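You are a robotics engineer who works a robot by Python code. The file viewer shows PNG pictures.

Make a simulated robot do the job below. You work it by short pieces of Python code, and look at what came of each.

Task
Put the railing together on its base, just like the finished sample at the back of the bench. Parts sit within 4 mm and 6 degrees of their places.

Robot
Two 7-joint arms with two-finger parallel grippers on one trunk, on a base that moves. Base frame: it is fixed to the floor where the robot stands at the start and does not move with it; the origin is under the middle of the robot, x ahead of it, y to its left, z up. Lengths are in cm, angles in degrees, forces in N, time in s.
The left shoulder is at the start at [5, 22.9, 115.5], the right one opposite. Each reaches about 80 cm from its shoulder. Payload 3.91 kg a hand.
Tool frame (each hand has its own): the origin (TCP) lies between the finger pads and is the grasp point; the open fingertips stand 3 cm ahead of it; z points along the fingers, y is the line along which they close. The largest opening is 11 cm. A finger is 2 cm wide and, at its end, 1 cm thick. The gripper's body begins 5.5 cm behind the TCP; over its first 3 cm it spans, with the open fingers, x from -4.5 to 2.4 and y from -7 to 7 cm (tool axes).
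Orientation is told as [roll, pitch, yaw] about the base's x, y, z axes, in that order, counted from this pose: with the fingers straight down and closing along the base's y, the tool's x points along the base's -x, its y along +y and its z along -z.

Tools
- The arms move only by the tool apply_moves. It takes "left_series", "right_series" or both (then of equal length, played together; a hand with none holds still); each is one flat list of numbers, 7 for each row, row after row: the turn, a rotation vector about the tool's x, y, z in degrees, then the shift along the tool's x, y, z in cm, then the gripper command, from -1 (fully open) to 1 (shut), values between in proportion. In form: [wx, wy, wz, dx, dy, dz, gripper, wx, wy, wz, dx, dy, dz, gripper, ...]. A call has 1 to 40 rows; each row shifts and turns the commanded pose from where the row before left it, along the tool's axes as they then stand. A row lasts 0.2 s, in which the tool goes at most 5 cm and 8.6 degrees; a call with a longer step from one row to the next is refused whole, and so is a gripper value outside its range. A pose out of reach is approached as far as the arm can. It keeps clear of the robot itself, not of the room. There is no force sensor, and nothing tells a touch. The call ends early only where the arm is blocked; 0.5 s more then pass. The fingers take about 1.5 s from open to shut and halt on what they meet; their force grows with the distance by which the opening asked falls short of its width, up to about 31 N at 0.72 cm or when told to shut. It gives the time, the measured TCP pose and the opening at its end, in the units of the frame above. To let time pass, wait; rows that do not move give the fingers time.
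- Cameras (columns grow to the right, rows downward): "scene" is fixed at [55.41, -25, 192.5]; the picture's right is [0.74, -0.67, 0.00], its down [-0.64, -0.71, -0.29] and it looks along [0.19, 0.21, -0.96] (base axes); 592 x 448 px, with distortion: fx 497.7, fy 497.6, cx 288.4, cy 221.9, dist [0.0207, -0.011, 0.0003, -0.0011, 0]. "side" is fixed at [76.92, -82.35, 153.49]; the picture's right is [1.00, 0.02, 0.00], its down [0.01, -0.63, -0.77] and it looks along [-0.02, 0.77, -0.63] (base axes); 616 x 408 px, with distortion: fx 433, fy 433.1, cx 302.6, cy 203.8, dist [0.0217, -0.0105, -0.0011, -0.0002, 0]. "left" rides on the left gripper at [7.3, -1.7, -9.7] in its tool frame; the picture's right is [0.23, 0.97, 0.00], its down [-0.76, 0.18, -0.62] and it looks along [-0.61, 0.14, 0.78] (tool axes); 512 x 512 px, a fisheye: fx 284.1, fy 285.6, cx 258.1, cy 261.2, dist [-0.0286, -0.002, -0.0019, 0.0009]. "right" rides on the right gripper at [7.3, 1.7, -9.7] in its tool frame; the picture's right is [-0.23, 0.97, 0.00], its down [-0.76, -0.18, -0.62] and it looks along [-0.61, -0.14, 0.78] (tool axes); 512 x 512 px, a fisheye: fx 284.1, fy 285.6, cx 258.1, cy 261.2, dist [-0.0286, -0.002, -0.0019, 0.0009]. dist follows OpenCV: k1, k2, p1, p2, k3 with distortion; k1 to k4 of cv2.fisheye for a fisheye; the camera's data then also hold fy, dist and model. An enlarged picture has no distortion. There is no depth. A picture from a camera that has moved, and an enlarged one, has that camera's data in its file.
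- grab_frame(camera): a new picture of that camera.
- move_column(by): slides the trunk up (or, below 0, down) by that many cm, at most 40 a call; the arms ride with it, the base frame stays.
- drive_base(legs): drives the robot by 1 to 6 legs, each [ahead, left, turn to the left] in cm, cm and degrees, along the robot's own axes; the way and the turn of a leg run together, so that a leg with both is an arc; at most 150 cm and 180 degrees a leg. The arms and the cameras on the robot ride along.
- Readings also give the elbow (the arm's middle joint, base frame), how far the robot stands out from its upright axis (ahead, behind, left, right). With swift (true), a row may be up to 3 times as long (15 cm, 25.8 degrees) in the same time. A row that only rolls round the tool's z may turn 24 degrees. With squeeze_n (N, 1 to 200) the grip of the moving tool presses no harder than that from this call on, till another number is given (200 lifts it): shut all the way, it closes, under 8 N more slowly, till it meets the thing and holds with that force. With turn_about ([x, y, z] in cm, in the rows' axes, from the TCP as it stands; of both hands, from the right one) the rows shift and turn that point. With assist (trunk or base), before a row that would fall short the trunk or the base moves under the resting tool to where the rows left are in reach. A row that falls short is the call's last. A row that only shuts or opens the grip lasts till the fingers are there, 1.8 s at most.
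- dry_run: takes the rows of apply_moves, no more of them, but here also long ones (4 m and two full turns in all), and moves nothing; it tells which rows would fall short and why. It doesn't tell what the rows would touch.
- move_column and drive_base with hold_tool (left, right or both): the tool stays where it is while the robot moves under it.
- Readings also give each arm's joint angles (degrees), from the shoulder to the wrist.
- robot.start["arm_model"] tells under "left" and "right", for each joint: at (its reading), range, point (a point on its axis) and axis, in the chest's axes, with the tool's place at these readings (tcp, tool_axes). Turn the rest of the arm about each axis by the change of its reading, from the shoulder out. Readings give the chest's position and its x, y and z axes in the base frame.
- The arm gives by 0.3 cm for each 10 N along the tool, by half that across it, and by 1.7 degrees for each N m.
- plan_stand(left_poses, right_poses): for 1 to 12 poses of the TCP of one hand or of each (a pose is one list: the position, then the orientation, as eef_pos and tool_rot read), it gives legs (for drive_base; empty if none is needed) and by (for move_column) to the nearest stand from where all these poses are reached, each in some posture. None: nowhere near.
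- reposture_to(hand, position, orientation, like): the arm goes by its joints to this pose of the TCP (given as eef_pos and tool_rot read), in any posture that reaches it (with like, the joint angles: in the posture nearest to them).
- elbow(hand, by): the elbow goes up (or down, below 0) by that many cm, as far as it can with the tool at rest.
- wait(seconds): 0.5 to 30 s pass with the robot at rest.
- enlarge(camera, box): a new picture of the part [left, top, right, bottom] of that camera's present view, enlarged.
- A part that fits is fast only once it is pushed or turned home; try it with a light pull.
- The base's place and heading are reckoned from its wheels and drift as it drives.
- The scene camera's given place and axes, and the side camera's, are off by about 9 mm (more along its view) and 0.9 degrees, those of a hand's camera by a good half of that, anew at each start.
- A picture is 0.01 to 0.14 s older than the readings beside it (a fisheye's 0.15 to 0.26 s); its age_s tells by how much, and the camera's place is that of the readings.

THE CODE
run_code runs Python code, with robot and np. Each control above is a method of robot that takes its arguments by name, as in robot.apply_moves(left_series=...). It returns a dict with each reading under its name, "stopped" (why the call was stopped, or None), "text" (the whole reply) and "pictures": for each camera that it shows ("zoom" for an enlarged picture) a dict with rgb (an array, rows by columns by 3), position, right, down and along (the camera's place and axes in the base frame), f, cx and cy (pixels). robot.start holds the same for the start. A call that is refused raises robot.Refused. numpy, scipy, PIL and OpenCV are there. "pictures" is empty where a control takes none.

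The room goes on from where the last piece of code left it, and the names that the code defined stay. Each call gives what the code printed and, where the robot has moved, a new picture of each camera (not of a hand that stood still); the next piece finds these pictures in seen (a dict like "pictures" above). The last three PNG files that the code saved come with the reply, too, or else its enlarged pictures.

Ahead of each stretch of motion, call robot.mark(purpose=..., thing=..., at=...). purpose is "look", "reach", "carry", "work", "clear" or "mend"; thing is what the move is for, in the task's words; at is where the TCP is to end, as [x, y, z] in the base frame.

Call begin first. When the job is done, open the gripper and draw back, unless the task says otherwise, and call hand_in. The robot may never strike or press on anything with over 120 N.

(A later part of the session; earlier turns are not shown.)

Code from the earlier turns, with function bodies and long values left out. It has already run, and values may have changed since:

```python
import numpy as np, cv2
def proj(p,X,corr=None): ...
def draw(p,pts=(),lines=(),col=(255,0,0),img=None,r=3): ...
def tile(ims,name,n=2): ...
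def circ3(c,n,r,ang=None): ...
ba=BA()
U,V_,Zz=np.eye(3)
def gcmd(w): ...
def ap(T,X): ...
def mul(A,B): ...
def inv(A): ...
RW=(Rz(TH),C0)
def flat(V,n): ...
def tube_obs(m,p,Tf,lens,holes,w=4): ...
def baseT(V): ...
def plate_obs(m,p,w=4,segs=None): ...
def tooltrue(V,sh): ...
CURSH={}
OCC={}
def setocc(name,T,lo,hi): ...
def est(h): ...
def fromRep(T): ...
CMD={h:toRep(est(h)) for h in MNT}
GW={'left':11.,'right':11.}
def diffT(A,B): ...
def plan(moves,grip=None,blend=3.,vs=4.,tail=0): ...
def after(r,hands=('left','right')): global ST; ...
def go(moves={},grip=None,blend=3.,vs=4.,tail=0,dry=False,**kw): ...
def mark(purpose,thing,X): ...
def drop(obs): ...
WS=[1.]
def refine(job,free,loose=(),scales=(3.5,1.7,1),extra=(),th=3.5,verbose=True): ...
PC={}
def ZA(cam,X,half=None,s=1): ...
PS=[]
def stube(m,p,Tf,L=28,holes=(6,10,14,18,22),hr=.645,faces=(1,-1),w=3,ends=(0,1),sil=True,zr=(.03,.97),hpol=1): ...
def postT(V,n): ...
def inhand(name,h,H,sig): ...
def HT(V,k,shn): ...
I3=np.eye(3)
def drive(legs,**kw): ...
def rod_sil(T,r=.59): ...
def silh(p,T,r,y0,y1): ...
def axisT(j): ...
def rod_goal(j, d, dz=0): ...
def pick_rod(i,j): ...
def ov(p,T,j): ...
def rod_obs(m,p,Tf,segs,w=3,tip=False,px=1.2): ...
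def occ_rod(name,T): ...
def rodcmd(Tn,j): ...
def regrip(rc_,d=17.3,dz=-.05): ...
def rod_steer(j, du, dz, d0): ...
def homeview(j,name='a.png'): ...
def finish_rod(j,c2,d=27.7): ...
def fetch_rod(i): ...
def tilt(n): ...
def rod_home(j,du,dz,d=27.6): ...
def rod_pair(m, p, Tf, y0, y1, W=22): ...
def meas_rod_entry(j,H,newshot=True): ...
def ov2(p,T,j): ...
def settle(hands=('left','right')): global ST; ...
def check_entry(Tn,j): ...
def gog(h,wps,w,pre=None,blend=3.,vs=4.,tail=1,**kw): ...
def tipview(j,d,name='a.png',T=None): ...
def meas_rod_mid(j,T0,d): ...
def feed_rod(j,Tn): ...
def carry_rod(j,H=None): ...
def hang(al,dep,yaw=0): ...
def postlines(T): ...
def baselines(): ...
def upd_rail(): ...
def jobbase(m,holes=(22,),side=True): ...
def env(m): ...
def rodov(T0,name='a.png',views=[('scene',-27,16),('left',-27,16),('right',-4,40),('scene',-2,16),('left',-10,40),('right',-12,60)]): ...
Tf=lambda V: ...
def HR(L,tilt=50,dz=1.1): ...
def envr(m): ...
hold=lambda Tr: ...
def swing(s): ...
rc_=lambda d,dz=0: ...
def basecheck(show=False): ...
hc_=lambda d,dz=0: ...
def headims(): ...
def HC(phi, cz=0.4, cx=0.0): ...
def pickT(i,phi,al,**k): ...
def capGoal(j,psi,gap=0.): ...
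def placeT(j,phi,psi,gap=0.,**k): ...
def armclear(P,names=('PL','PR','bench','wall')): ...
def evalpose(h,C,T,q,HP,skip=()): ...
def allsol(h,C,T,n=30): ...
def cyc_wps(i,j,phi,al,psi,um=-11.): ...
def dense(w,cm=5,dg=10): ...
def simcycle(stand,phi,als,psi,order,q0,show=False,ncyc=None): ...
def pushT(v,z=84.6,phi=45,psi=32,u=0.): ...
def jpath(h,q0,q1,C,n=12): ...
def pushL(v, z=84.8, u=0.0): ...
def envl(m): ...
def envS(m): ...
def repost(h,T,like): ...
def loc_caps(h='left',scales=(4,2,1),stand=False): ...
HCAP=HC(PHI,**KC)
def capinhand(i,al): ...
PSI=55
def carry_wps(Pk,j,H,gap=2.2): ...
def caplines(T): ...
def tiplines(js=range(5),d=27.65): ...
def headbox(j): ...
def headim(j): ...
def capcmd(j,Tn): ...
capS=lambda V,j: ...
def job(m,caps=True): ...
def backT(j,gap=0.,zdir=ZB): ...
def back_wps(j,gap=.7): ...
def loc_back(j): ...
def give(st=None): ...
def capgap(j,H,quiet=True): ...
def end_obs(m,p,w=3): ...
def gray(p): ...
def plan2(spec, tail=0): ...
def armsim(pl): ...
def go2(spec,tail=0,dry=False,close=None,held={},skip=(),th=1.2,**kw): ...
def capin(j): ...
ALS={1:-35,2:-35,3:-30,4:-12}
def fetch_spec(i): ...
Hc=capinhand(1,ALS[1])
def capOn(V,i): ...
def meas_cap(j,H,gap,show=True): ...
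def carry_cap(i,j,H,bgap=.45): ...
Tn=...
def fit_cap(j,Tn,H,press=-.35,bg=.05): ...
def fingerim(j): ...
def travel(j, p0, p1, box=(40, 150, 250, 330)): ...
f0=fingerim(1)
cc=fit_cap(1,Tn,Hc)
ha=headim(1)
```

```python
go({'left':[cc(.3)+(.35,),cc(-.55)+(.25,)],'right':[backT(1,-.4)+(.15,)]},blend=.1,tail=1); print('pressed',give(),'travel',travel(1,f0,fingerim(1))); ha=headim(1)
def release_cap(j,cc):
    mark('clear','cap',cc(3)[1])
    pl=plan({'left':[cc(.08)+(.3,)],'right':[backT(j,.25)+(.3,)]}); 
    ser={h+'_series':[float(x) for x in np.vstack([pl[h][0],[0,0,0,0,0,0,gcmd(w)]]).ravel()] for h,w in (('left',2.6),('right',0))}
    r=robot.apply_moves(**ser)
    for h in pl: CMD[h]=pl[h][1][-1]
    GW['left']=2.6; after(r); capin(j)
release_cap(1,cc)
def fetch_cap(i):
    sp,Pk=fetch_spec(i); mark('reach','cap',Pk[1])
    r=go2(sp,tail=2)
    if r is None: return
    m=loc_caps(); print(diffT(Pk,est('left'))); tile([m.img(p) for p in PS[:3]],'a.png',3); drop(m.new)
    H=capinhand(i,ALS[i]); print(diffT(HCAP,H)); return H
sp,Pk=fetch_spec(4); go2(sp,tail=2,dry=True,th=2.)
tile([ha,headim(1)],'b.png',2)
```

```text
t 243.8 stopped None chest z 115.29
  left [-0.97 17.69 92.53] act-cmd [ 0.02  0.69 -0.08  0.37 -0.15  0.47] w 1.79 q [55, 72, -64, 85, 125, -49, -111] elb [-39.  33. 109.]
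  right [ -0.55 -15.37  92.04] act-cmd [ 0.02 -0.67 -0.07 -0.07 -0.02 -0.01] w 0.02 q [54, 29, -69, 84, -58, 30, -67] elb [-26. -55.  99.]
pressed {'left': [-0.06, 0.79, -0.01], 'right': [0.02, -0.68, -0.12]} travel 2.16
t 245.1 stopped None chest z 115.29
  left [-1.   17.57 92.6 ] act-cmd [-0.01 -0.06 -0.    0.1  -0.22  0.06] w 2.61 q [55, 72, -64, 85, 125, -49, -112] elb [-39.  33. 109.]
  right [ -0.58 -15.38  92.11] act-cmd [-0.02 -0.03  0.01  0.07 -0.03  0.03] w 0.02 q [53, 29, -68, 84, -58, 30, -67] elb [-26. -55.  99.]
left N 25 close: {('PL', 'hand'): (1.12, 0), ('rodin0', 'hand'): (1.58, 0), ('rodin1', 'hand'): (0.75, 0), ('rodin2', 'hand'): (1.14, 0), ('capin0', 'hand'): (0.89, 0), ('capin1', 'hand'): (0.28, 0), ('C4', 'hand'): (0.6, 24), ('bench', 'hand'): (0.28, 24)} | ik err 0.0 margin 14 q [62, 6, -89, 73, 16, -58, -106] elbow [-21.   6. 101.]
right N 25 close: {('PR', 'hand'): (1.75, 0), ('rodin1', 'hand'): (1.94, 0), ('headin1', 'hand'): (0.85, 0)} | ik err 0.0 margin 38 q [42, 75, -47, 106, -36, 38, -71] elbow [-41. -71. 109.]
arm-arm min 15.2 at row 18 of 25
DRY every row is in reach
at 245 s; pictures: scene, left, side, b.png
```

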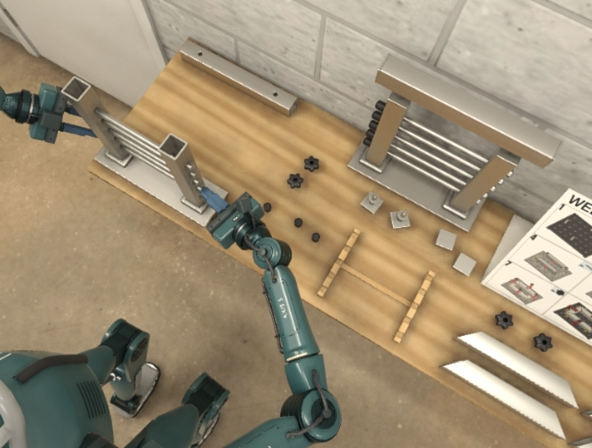

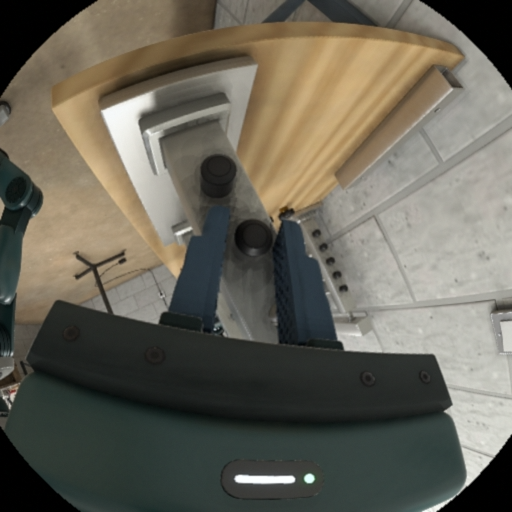

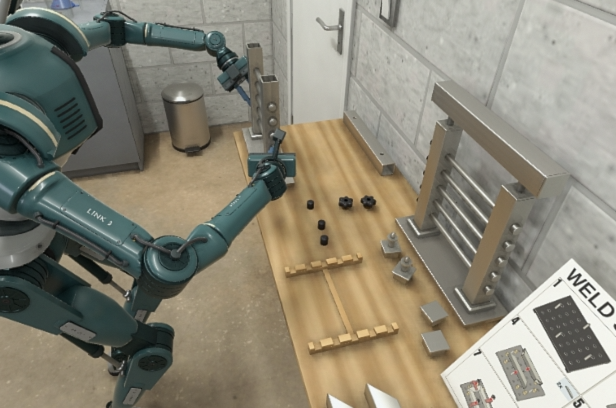

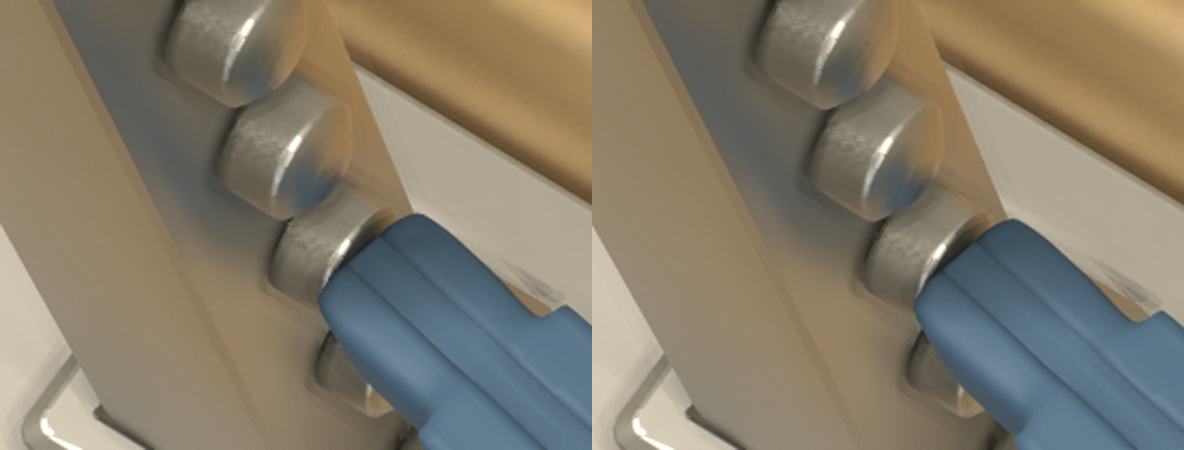

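```python
Hc=fetch_cap(4)
d=diffT(HCAP,Hc); assert np.abs(d[:3]).max()<.3
r=carry_cap(4,2,Hc)
if r: Tn=meas_cap(2,Hc,2.2); tile([headim(2)],'b.png',1)
```

```text
left N 25 close: {('PL', 'hand'): (1.12, 0), ('rodin1', 'hand'): (0.75, 0), ('rodin2', 'hand'): (1.14, 0), ('capin0', 'hand'): (0.89, 0), ('capin1', 'hand'): (0.28, 0), ('C4', 'hand'): (0.6, 24), ('bench', 'hand'): (0.28, 24)} | ik err 0.0 margin 14 q [62, 6, -89, 73, 16, -58, -106] elbow [-21.   6. 101.]
right N 25 close: {('headin1', 'hand'): (0.85, 0)} | ik err 0.0 margin 38 q [42, 75, -47, 106, -36, 38, -71] elbow [-41. -71. 109.]
arm-arm min 15.2 at row 18 of 25
t 250.2 stopped None chest z 115.28
  left [  5.57 -23.68  82.95] act-cmd [ 0.01 -0.02 -0.02  0.   -0.25  0.05] w 3.18 q [63, 6, -90, 73, 16, -58, -104] elb [-21.   6. 101.]
  right [ -4.99 -43.05 103.03] act-cmd [ 0.01 -0.05  0.03 -0.14  0.02 -0.1 ] w 0.02 q [42, 76, -48, 106, -36, 38, -71] elb [-41. -71. 109.]
cost 48.0 n 60 it 0
[ 0.093 -0.158 -0.121 -0.154 -0.415 -0.053]
[-0.009 -0.    -0.182  0.082 -0.438  0.015]
t 251.0 stopped None chest z 115.28
  left [  5.57 -23.68  82.95] act-cmd [ 0.01 -0.02 -0.02 -0.   -0.25  0.05] w 1.82 q [63, 6, -90, 73, 16, -58, -104] elb [-21.   6. 101.]
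left N 23 close: {('bench', 'held'): (1.15, 0), ('rodin2', 'hand'): (0.74, 20), ('rodin2', 'held'): (0.55, 20)} | ik err 0.0 margin 13 q [50, 72, -51, 83, 121, -58, -108] elbow [-39.  34. 109.]
right N 23 close: {('headin2', 'hand'): (0.03, 22), ('PR', 'hand'): (0.94, 20), ('rodin2', 'hand'): (1.1, 20)} | ik err 0.0 margin 38 q [57, 31, -68, 88, -62, 31, -59] elbow [-25. -56. 101.]
arm-arm min 14.7 at row 1 of 23
t 255.7 stopped None chest z 115.47
  left [-0.96 19.73 96.55] act-cmd [ 0.02 -0.04 -0.01  0.07 -0.19  0.03] w 1.79 q [52, 72, -53, 83, 122, -57, -109] elb [-39.  34. 110.]
  right [ -0.55 -15.56  96.08] act-cmd [ 0.01 -0.01 -0.02 -0.07 -0.05 -0.05] w 0.02 q [58, 32, -70, 88, -61, 30, -60] elb [-25. -56. 101.]
cost 23.5 n 40 it 2
dropped ['plate3', 'far']
s167l [-0.018 -0.028  0.07   0.118  0.065 -0.32 ] +- [0.151 0.225 0.137 0.069 0.052 0.078]
capH_67 [-0.059  0.096  0.     0.019 -0.002  0.001] +- [0.96  0.955 0.01  0.027 0.026 0.03 ]
cap - goal [-0.046  0.172  0.152 -0.011 -0.326 -0.016] hand-cmd [ 0.016  0.169  0.137  0.102 -0.325 -0.01 ]
at 256 s; pictures: scene, right, left, side, a.png, b.png
```

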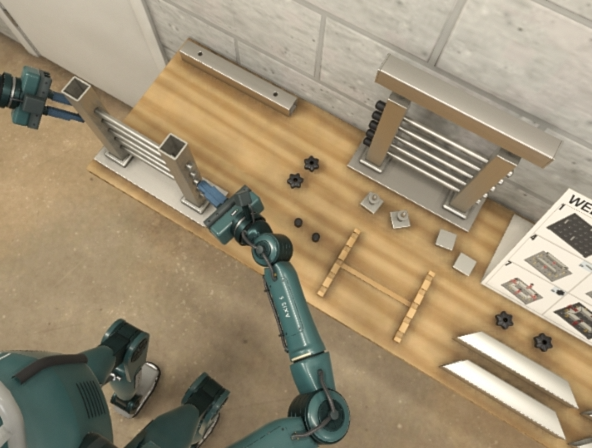

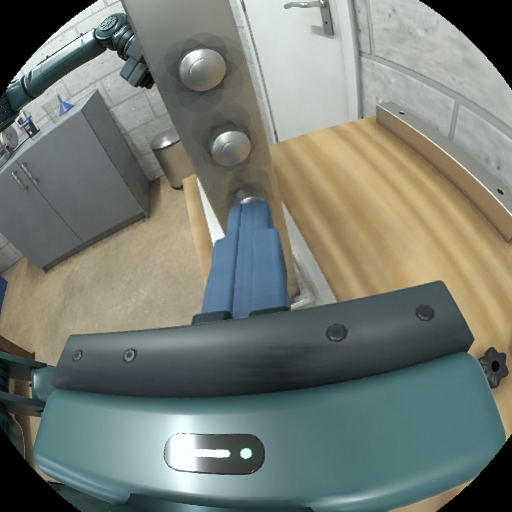

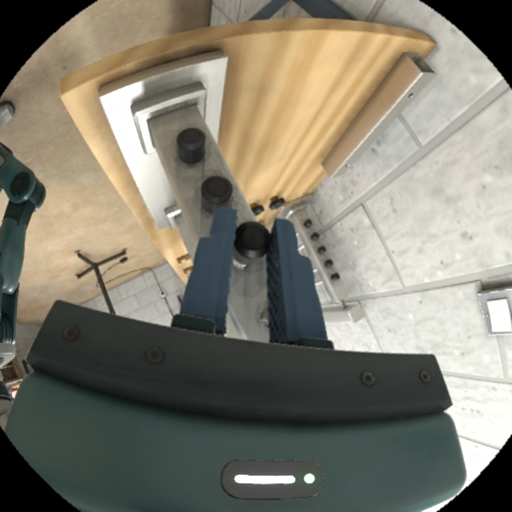

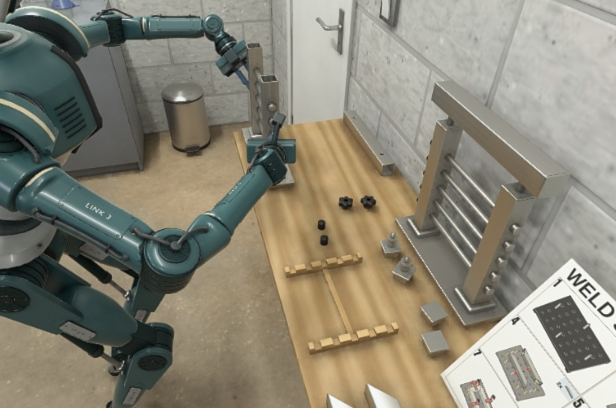

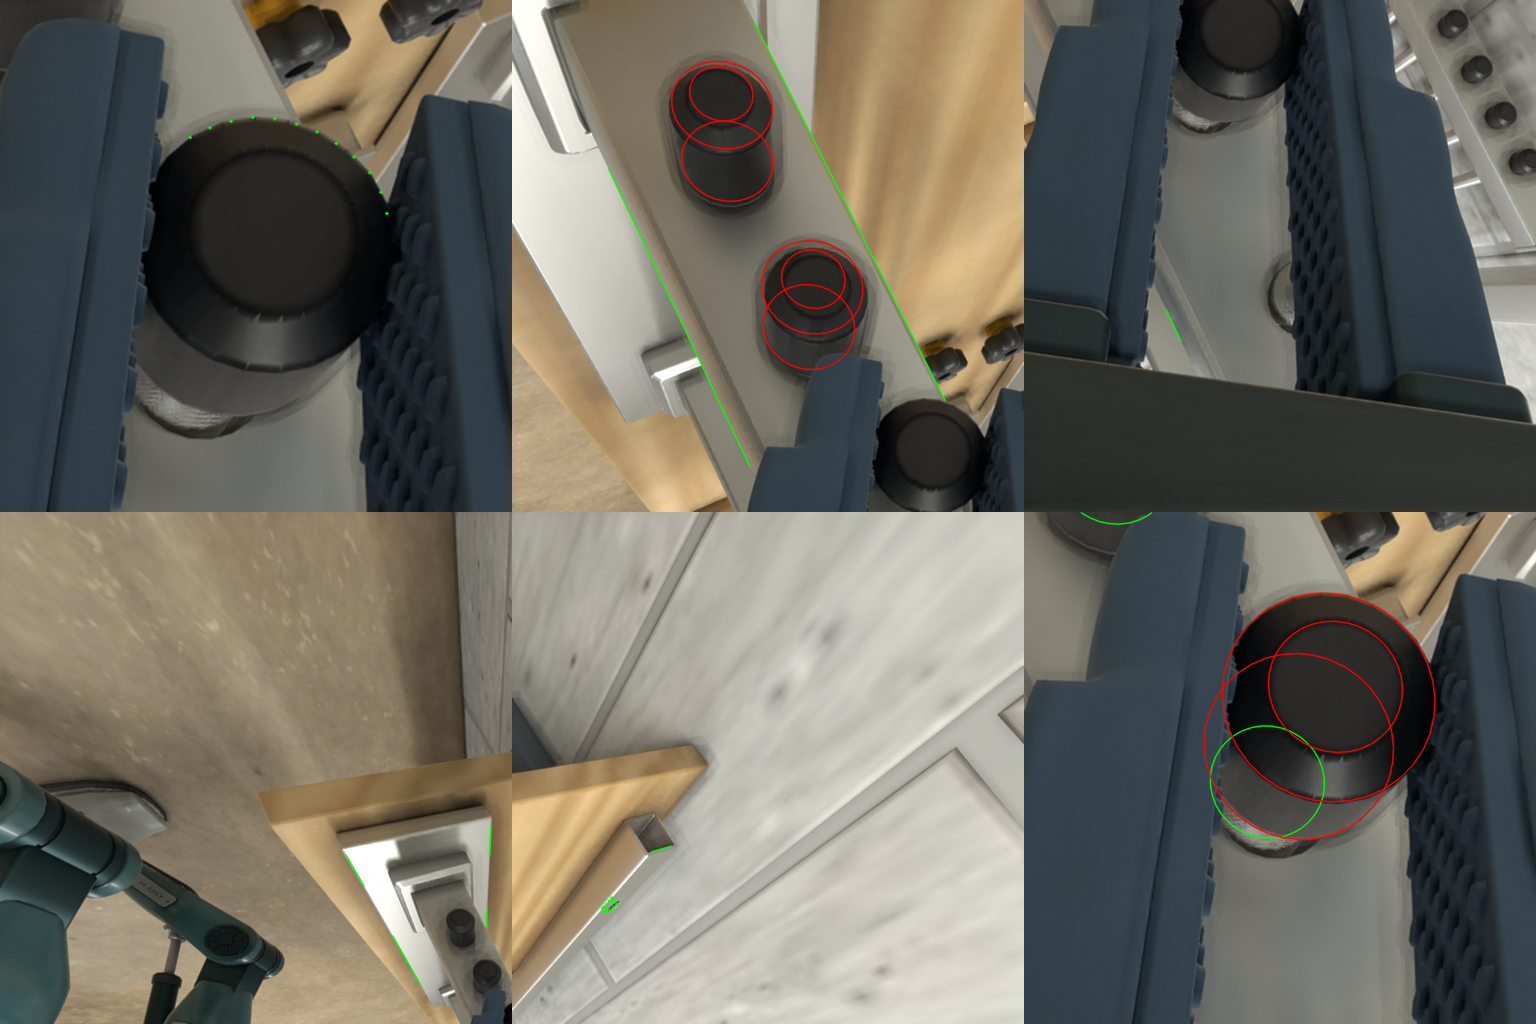

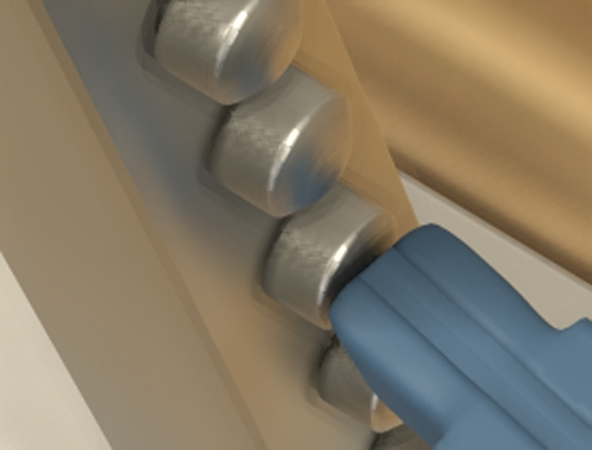

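```python
def meas_cap(j,H,gap,show=True):
    s=CURSH['left']; ba.v[s]=np.zeros(6); kc=inhand('capH','left',H,(1.,1.,.01,.1,.1,.03)); Tf=lambda V:HT(V,kc,s)
    def job(m):
        PS[:]=[]; T=Tf(ba.v)
        p=ZA('left',ap(T,[0,0,1.5]),32)
        m.circ(p,lambda V:(ap(Tf(V),[0,0,1.8]),Tf(V)[0][:,2],.931),'capsh',w=3,pol=1,side=-1,px=1.5,n=36); PS.append(p)
        setocc('cap',T,(-.62,-.62,0),(.62,.62,2.1))
        Tp=postT(ba.v,'PL'); X=circ3([0,0,0],Tp[0][:,1],1,np.arange(0,360,10)); a0=10*X[:,2].argmax()
        if WS[0]<2.5: m.circ(p,lambda V:(ap(postT(V,'PL'),[0,2,6+4*j]),postT(V,'PL')[0][:,1],.645),'hole',w=4,pol=1,ang=a0+np.arange(-40,41,10),px=1.5)
        p=ZA('left',ap(Tp,[0,2,1+4*j]),70)
        for i in range(max(0,j-2),j): m.circ(p,lambda V,i=i:(ap(capOn(V,i),[0,0,1.8]),capOn(V,i)[0][:,2],.931),'oldsh',w=3,pol=1,side=-1,px=2.5,n=24)
        for i in range(j): setocc('cap%d'%i,capOn(ba.v,i),(-.95,-.95,0),(.95,.95,2.1))
        for z in (1+4*j,9+4*j):
            p=ZA('left',ap(Tp,[0,2,z]),70); stube(m,p,lambda V:postT(V,'PL'),ends=(1,),holes=(),zr=(max(.06,(z-6)/28),min(.97,(z+4)/28))); PS.append(p)
        p=ZA('left',ap(baseT(ba.v),[0,15,1.4]),80); plate_obs(m,p,3); PS.append(p)
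        p=ZA('left',ap(flat(ba.v,'rail'),[0,11,3.9]),60); tube_obs(m,p,lambda V:flat(V,'rail'),lambda V:V['rlen'],[],3); PS.append(p)
        for k in [k for k in OCC if k.startswith('cap')]: OCC.pop(k)
    m=refine(job,[s,kc],[s],scales=(3,1.7,1)); ba.show(s,kc); Tn=mul(inv(RW),Tf(ba.v))
    p=ZA('left',ap(Tf(ba.v),[0,0,-1]),45)
    ims=[m.img(p) for p in PS]+[draw(p,lines=caplines(Tf(ba.v)),img=draw(p,lines=[ap(postT(ba.v,'PL'),circ3([0,2,6+4*i],V_,.645)) for i in range(5)],col=(0,255,0)))]
    ims[1]=draw(PS[1],lines=[l for i in range(j) for l in caplines(capOn(ba.v,i))],img=ims[1])
    if show: tile([ims[0],ims[1],ims[5]],'a.png',3)
    drop(m.new); print('cap - goal',diffT(capGoal(j,PSI,gap),Tn),'hand-cmd',diffT(fromRep(CMD['left']),est('left'))); return Tn
Tn=meas_cap(2,Hc,2.2)
```

```text
cost 46.1 n 62 it 2
dropped ['plate3']
s167l [ 0.249 -0.138  0.193  0.217  0.087 -0.378] +- [0.11  0.165 0.109 0.035 0.018 0.028]
capH_68 [-0.064  0.1    0.     0.018 -0.002  0.002] +- [0.96  0.955 0.01  0.027 0.026 0.03 ]
cap - goal [-0.034  0.283  0.145  0.044 -0.197 -0.295] hand-cmd [ 0.044  0.283  0.134  0.163 -0.197 -0.29 ]
at 256 s; pictures: a.png
```

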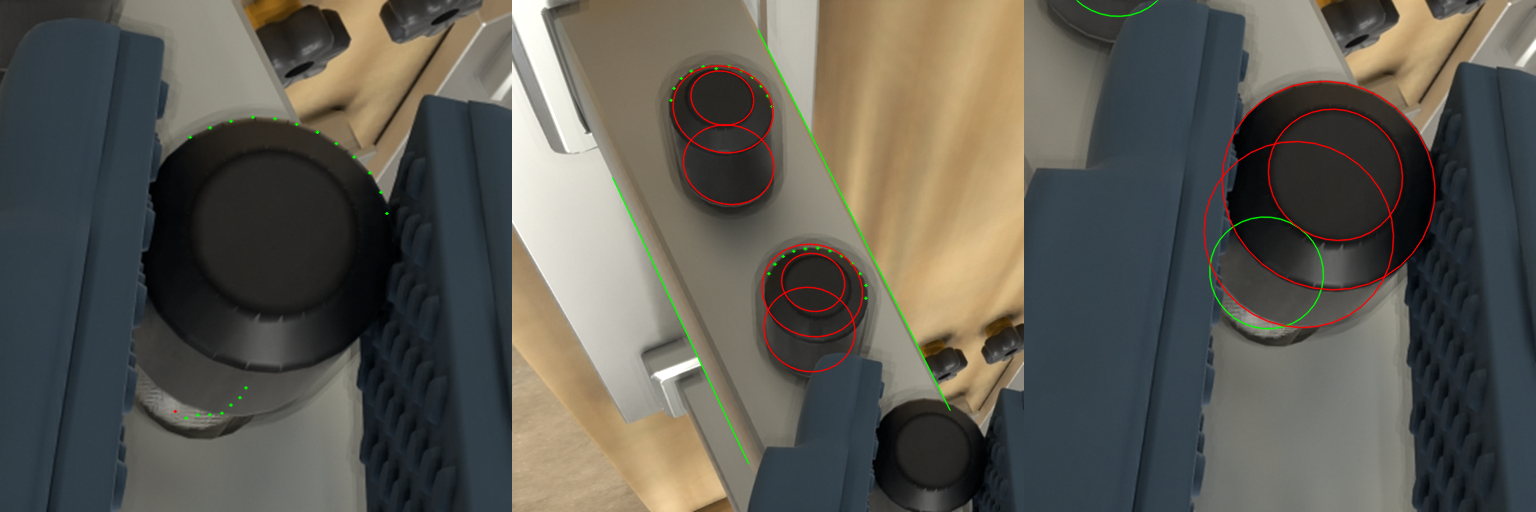

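```python
def fit_cap(j,Tn,press=-.55,bg=-.4):
    cc=capcmd(j,Tn); mark('work','cap',cc(0)[1]); f0=fingerim(j)
    go({'left':[cc(1.85)+(.25,),cc(.8)+(.3,)],'right':[backT(j,.22)+(.1,)]},blend=.1); g=give(); print(g)
    if g['left'][1]>.33: print('cap met resistance'); return None
    go({'left':[cc(press)+(.25,)],'right':[backT(j,bg)+(.15,)]},tail=1); print('pressed',give(),'travel',travel(j,f0,fingerim(j))); ha=headim(j)
    go({'left':[cc(.3)+(.3,)],'right':[backT(j,.2)+(.3,)]},tail=1); print('pulled',give(),'travel',travel(j,f0,fingerim(j)))
    tile([ha,headim(j),ZA('left',ap(mul(RW,capGoal(j,PSI,0)),[0,0,1]),45)['rgb']],'b.png',3); return cc
Tnom=mul(mul(fromRep(CMD['left']),Hc),(I3,np.zeros(3))); Tn=(Tnom[0],capGoal(2,PSI,2.28)[1]+[0.01,0,-.07]); print(Tnom[1]-capGoal(2,PSI,2.2)[1])
cc=fit_cap(2,Tn)
```

```text
[-0.08 -0.    0.03]
t 257.5 stopped None chest z 115.53
  left [-0.94 18.22 96.57] act-cmd [ 0.04 -0.06 -0.01  0.12 -0.21 -0.03] w 1.79 q [54, 72, -56, 86, 121, -55, -107] elb [-39.  34. 110.]
  right [ -0.53 -15.36  96.11] act-cmd [ 0.03 -0.03  0.01 -0.01 -0.04  0.02] w 0.02 q [58, 31, -70, 88, -61, 30, -60] elb [-25. -56. 101.]
{'left': [0.14, -0.16, -0.01], 'right': [0.17, -0.05, 0.02]}
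t 259.3 stopped None chest z 115.53
  left [-1.02 17.75 96.47] act-cmd [-0.04  0.81 -0.11  0.68 -0.38  0.65] w 1.79 q [54, 73, -56, 87, 120, -54, -105] elb [-39.  34. 110.]
  right [ -0.39 -15.37  96.11] act-cmd [ 0.17 -0.67  0.01 -0.23 -0.05 -0.25] w 0.02 q [58, 31, -70, 87, -61, 29, -59] elb [-25. -56. 102.]
pressed {'left': [-0.06, 0.83, -0.09], 'right': [0.21, -0.66, -0.01]} travel 2.06
t 260.5 stopped None chest z 115.53
  left [-0.95 17.78 96.57] act-cmd [ 0.03 -0.01 -0.01  0.13 -0.2   0.05] w 1.79 q [53, 72, -56, 86, 121, -54, -106] elb [-39.  34. 110.]
  right [ -0.54 -15.33  96.09] act-cmd [ 0.02 -0.03 -0.01 -0.07 -0.05 -0.03] w 0.02 q [58, 31, -70, 88, -61, 30, -59] elb [-25. -56. 101.]
pulled {'left': [0.07, -0.05, -0.03], 'right': [0.09, -0.06, -0.06]} travel 1.94
at 261 s; pictures: scene, left, side, b.png
```

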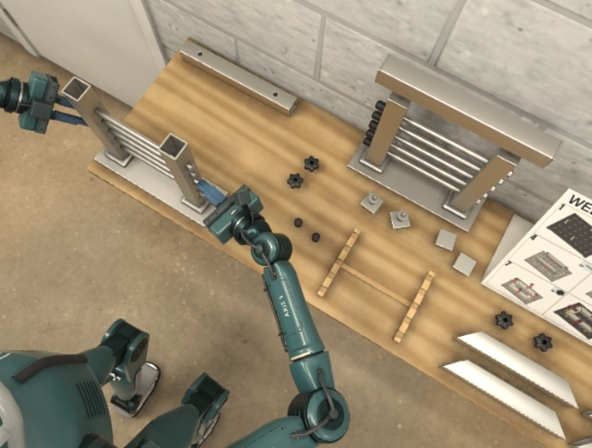

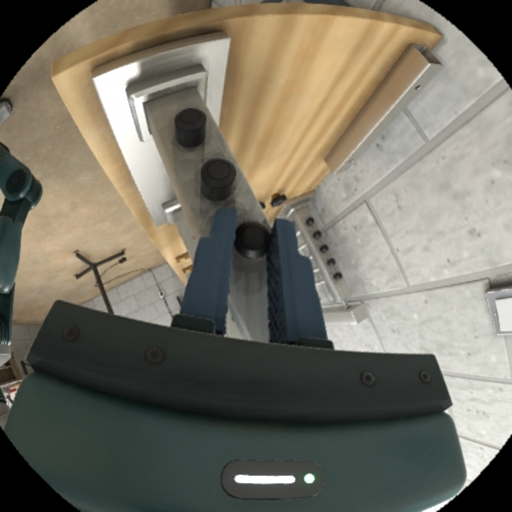

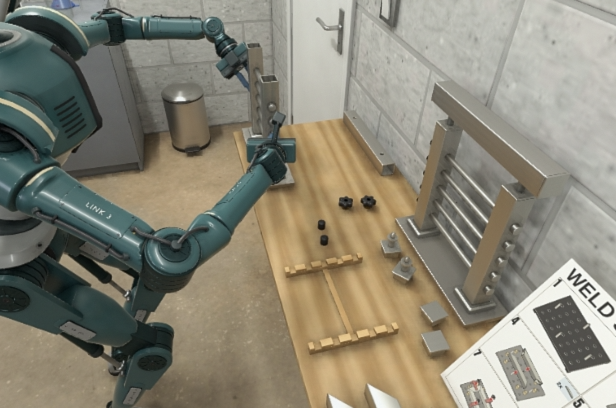

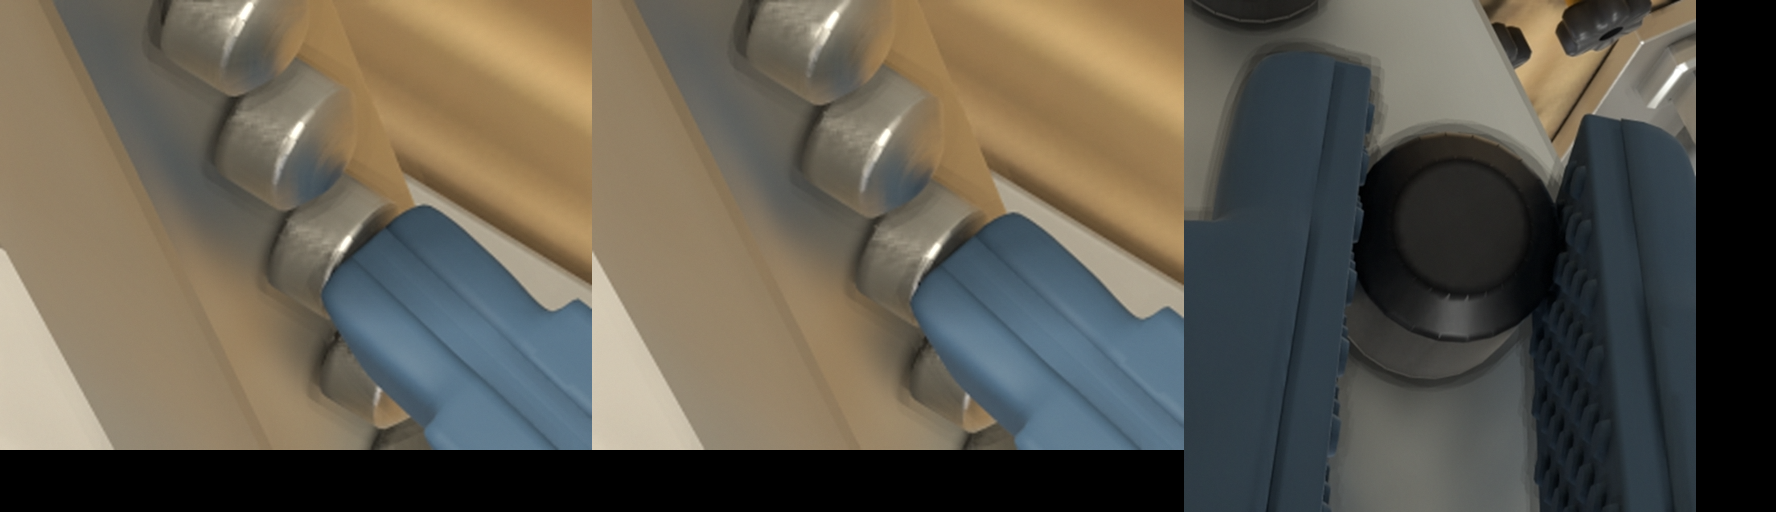

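```python
def release_cap(j,cc,g=.2):
    mark('clear','cap',cc(3)[1]); gog('left',[cc(g)+(.3,)],2.6,tail=0); capin(j)
def view_cap(j,H,name='a.png'):
    s=CURSH['left']; T=mul(tooltrue(ba.v,s),H); p=ZA('left',ap(T,[0,0,1.5]),32); CAPV[j]=p['rgb']
    tile([CAPV[k] for k in sorted(CAPV)][-2:]+[ZA('left',ap(postT(ba.v,'PL'),[0,2,-2+4*j]),70)['rgb']],name,3)
CAPV={2:[p_ for k,v in PC.items() if k[0]=='left' and k[3]==32 and abs(k[2]-255.7)<.1 for c_,p_ in v][0]['rgb']}
release_cap(2,cc)
Hc=fetch_cap(3)
d=diffT(HCAP,Hc); assert np.abs(d[:3]).max()<.3
r=carry_cap(3,3,Hc)
if r: Tn=meas_cap(3,Hc,2.2); view_cap(3,Hc,'c.png'); tile([headim(3)],'b.png',1)
```

```text
t 261.6 stopped None chest z 115.53
  left [-0.97 17.66 96.59] act-cmd [ 0.01 -0.03  0.01  0.14 -0.18  0.02] w 2.58 q [53, 72, -56, 87, 120, -54, -106] elb [-39.  34. 110.]
left N 27 close: {('PL', 'hand'): (1.18, 0), ('rodin2', 'hand'): (0.74, 0), ('rodin3', 'hand'): (1.18, 0), ('capin1', 'hand'): (0.89, 0), ('capin2', 'hand'): (0.25, 0), ('C3', 'hand'): (0.44, 23), ('bench', 'hand'): (0.28, 26)} | ik err 0.0 margin 15 q [66, -3, -92, 58, 28, -40, -122] elbow [-21.   1. 103.]
right N 27 close: {('headin2', 'hand'): (0.76, 0)} | ik err 0.0 margin 38 q [41, 75, -47, 106, -36, 38, -72] elbow [-41. -71. 109.]
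arm-arm min 11.2 at row 20 of 27
t 267.0 stopped None chest z 115.48
  left [  6.47 -31.28  82.95] act-cmd [ 0.03 -0.   -0.02  0.1  -0.21 -0.12] w 3.17 q [63, -2, -88, 59, 26, -41, -126] elb [-21.   1. 102.]
  right [ -4.96 -42.97 103.03] act-cmd [ 0.04  0.03  0.03 -0.17 -0.03  0.1 ] w 0.02 q [42, 75, -48, 106, -36, 38, -71] elb [-41. -71. 109.]
cost 49.8 n 38 it 1
dropped ['capside']
[ 0.088 -0.151 -0.029  0.107 -0.34  -0.381]
[-0.089 -0.    -0.141  0.123 -0.241 -0.446]
t 267.8 stopped None chest z 115.48
  left [  6.47 -31.28  82.95] act-cmd [ 0.03  0.   -0.02  0.1  -0.21 -0.11] w 1.79 q [63, -2, -88, 59, 26, -41, -126] elb [-21.   1. 102.]
left N 25 close: {('bench', 'held'): (1.06, 0), ('rodin3', 'held'): (0.55, 22), ('rodin3', 'hand'): (0.83, 24)} | ik err 0.0 margin 13 q [55, 72, -50, 84, 120, -63, -105] elbow [-39.  34. 110.]
right N 25 close: {('headin3', 'hand'): (0.03, 24), ('PR', 'hand'): (0.94, 20), ('rodin3', 'hand'): (1.1, 20)} | ik err 0.0 margin 38 q [62, 32, -69, 91, -64, 31, -51] elbow [-24. -56. 103.]
arm-arm min 10.3 at row 2 of 25
t 272.9 stopped None chest z 115.51
  left [ -0.97  19.83 100.56] act-cmd [-0.01 -0.03  0.02  0.13 -0.17 -0.15] w 1.79 q [51, 72, -45, 84, 118, -64, -104] elb [-39.  34. 109.]
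  right [ -0.5  -15.56 100.09] act-cmd [ 0.06 -0.01 -0.01 -0.07  0.03  0.06] w 0.02 q [63, 33, -70, 90, -62, 30, -53] elb [-24. -56. 104.]
cost 28.7 n 65 it 0
s179l [0.057 0.02  0.064 0.106 0.03  0.074] +- [0.09  0.123 0.094 0.028 0.015 0.026]
capH_69 [ 0.006  0.057  0.     0.019 -0.025  0.001] +- [0.96  0.956 0.01  0.027 0.026 0.03 ]
cap - goal [-0.01  -0.051 -0.01   0.213 -0.24  -0.312] hand-cmd [ 0.048 -0.054 -0.029  0.256 -0.24  -0.274]
at 273 s; pictures: scene, right, left, side, a.png, c.png, b.png
```

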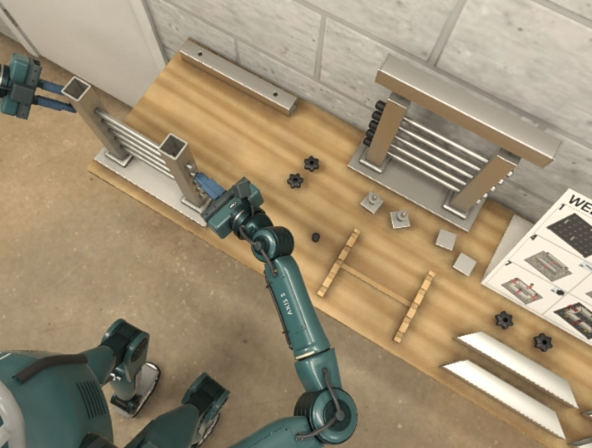

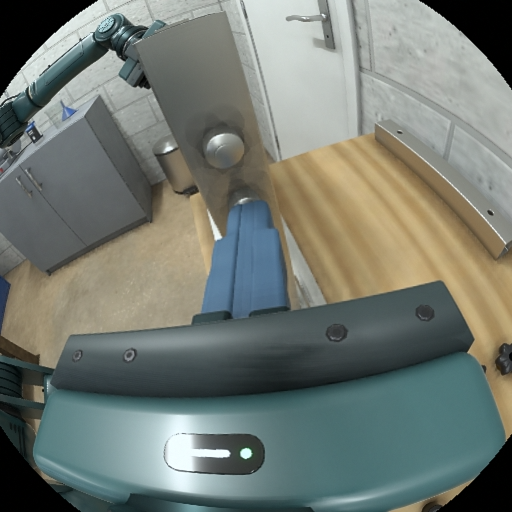

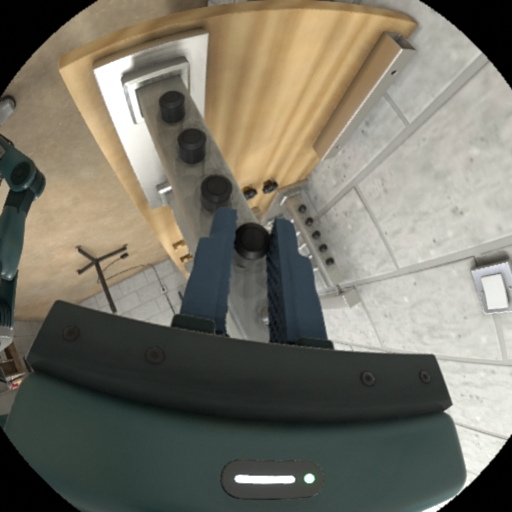

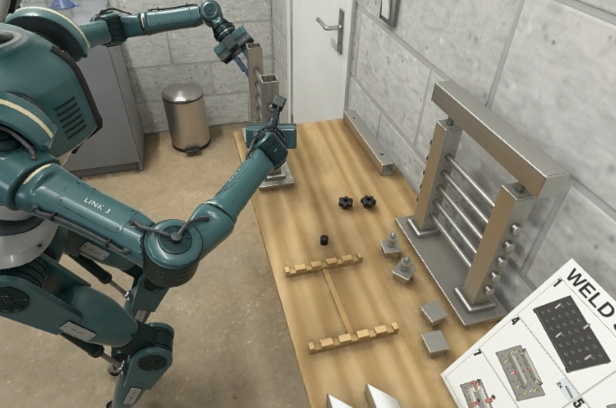

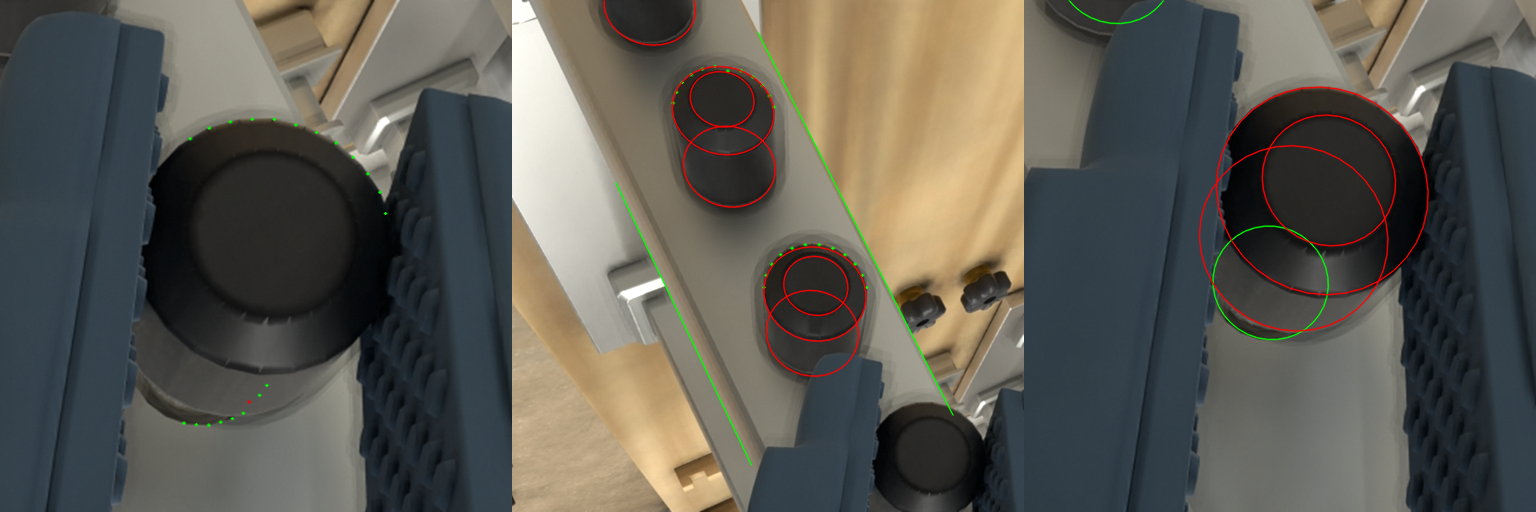

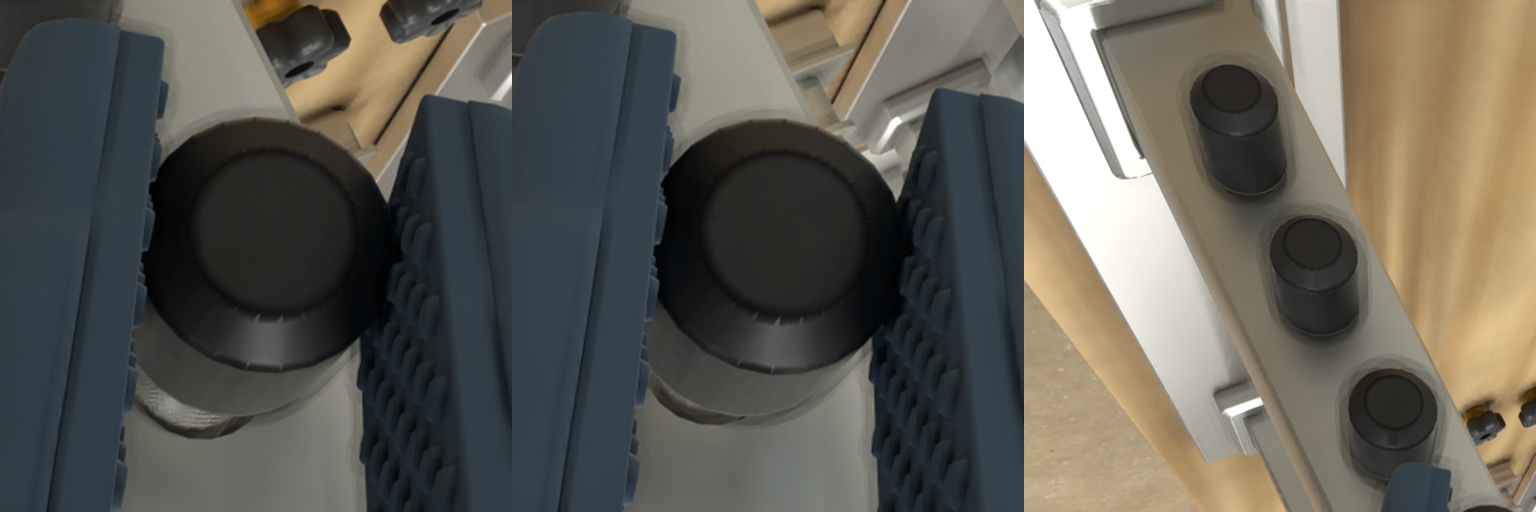

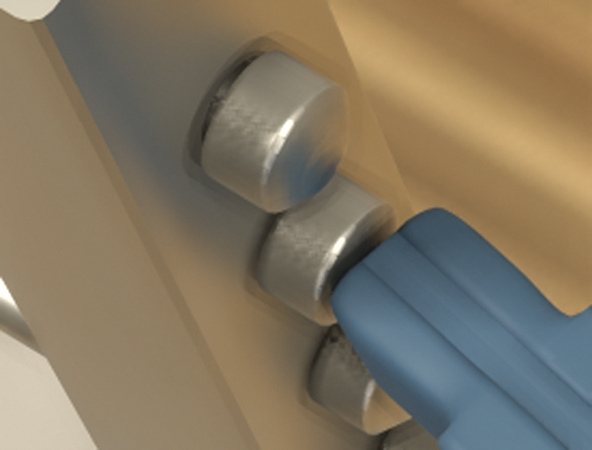

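```python
cc=fit_cap(3,Tn,press=-.6)
```

```text
t 274.6 stopped None chest z 115.51
  left [ -0.97  18.46 100.5 ] act-cmd [-0.02 -0.05  0.01  0.02 -0.06 -0.01] w 1.79 q [51, 71, -45, 86, 117, -62, -101] elb [-39.  34. 109.]
  right [ -0.57 -15.34 100.1 ] act-cmd [-0.01 -0.02  0.   -0.07  0.06  0.1 ] w 0.02 q [63, 32, -71, 90, -63, 30, -52] elb [-24. -56. 104.]
{'left': [-0.1, -0.13, -0.03], 'right': [0.01, -0.06, -0.09]}
t 276.3 stopped None chest z 115.51
  left [ -1.03  17.7  100.48] act-cmd [-0.09  0.59 -0.01  0.42 -0.2   0.69] w 1.79 q [51, 72, -45, 88, 116, -61, -99] elb [-39.  33. 109.]
  right [ -0.33 -15.34 100.07] act-cmd [ 0.23 -0.64 -0.03 -0.22 -0.01 -0.26] w 0.02 q [63, 32, -71, 90, -63, 30, -52] elb [-24. -56. 104.]
pressed {'left': [-0.09, 0.61, 0.01], 'right': [0.15, -0.7, -0.03]} travel 2.44
t 277.6 stopped None chest z 115.13
  left [ -0.96  17.95 100.49] act-cmd [-0.01 -0.06 -0.01  0.11 -0.06  0.06] w 1.79 q [54, 72, -49, 88, 118, -61, -100] elb [-39.  34. 110.]
  right [ -0.55 -15.35 100.08] act-cmd [ 0.01 -0.05 -0.02 -0.05 -0.04  0.03] w 0.02 q [63, 32, -71, 90, -63, 30, -52] elb [-24. -56. 104.]
pulled {'left': [-0.04, -0.13, -0.04], 'right': [0.03, -0.25, -0.11]} travel 2.24
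at 278 s; pictures: scene, left, side, b.png
```

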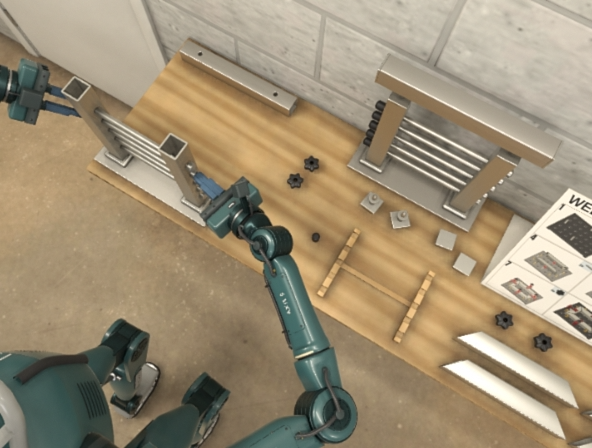

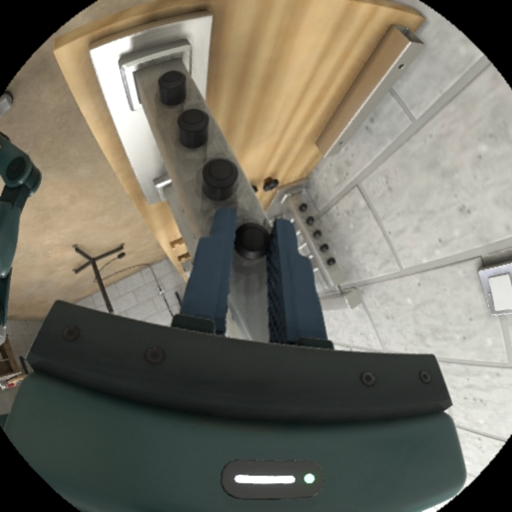

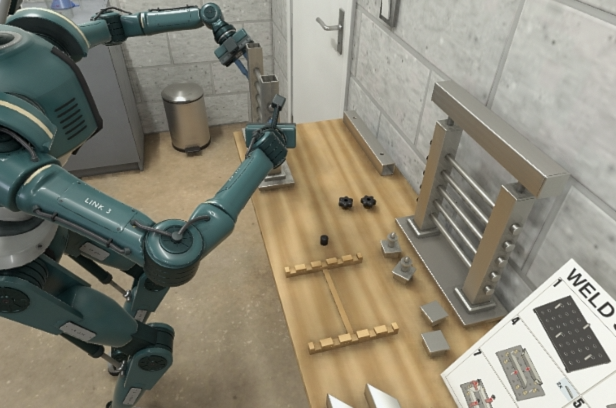

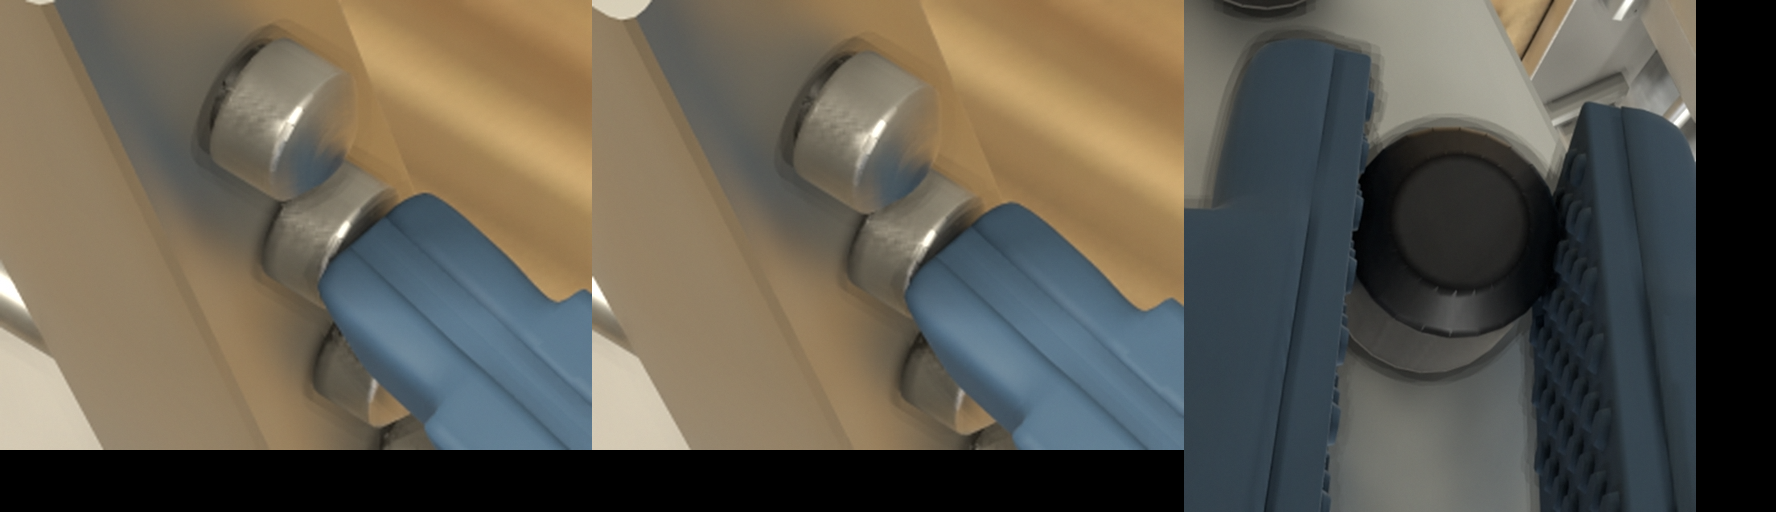

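```python
release_cap(3,cc,.15)
Hc=fetch_cap(2)
d=diffT(HCAP,Hc); assert np.abs(d[:3]).max()<.3
r=carry_cap(2,4,Hc,bgap=.6)
if r: Tn=meas_cap(4,Hc,2.2); view_cap(4,Hc,'c.png'); tile([headim(4)],'b.png',1)
```

```text
t 278.5 stopped None chest z 115.13
  left [ -0.95  17.85 100.5 ] act-cmd [-0.   -0.01  0.    0.15  0.01  0.14] w 2.59 q [54, 72, -49, 88, 117, -60, -100] elb [-39.  34. 110.]
left N 27 close: {('rodin3', 'hand'): (0.71, 0), ('capin2', 'hand'): (0.96, 0), ('capin3', 'hand'): (0.22, 0), ('C2', 'hand'): (0.42, 26), ('bench', 'hand'): (0.28, 26)} | ik err 0.0 margin 12 q [67, -11, -95, 49, 34, -35, -128] elbow [-21.  -3. 103.]
right N 27 close: {('headin3', 'hand'): (0.87, 0)} | ik err 0.0 margin 38 q [42, 75, -48, 106, -36, 38, -71] elbow [-41. -71. 109.]
arm-arm min 7.9 at row 20 of 27
t 284.0 stopped None chest z 115.58
  left [  5.62 -36.5   82.93] act-cmd [-0.04 -0.06 -0.04  0.09 -0.07 -0.03] w 3.21 q [63, -11, -88, 48, 30, -37, -133] elb [-22.  -3. 102.]
  right [ -4.99 -43.01 103.  ] act-cmd [ 0.01 -0.01 -0.    0.04  0.02 -0.01] w 0.02 q [41, 75, -47, 106, -36, 38, -72] elb [-41. -71. 109.]
cost 27.4 n 18 it 1
dropped ['capside']
[-0.044 -0.233  0.046  0.155 -0.12  -0.046]
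[-0.099 -0.    -0.045 -0.091 -0.01  -0.18 ]
t 285.0 stopped None chest z 115.58
  left [  5.68 -36.45  82.95] act-cmd [ 0.02 -0.02 -0.02  0.06 -0.09 -0.03] w 1.79 q [63, -11, -88, 48, 30, -37, -133] elb [-22.  -3. 102.]
left N 26 close: {('bench', 'held'): (1.02, 0), ('rodin4', 'held'): (0.55, 23), ('rodin4', 'hand'): (0.9, 25)} | ik err 0.0 margin 13 q [57, 72, -45, 84, 117, -68, -99] elbow [-39.  34. 111.]
right N 26 close: {('headin4', 'hand'): (0.14, 20), ('PR', 'hand'): (1.09, 20)} | ik err 0.0 margin 38 q [66, 33, -68, 93, -66, 32, -45] elbow [-24. -57. 105.]
arm-arm min 6.4 at row 2 of 26
t 290.3 stopped None chest z 115.26
  left [ -0.98  19.91 104.6 ] act-cmd [ 0.   -0.02  0.   -0.02 -0.08 -0.01] w 1.79 q [49, 68, -32, 84, 112, -73, -98] elb [-38.  33. 108.]
  right [ -0.53 -15.71 104.11] act-cmd [ 0.03 -0.    0.01 -0.15 -0.09  0.01] w 0.02 q [67, 34, -69, 93, -65, 32, -45] elb [-24. -57. 106.]
cost 40.0 n 64 it 0
s191l [ 0.58  -0.015  0.297  0.124  0.078 -0.11 ] +- [0.096 0.112 0.1   0.028 0.017 0.027]
capH_70 [-0.035  0.012  0.    -0.004 -0.031  0.001] +- [0.961 0.957 0.01  0.027 0.026 0.03 ]
cap - goal [-0.018  0.098  0.086  0.278  0.141 -0.49 ] hand-cmd [ 0.069  0.098  0.053  0.308  0.141 -0.512]
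at 290 s; pictures: scene, right, left, side, a.png, c.png, b.png
```

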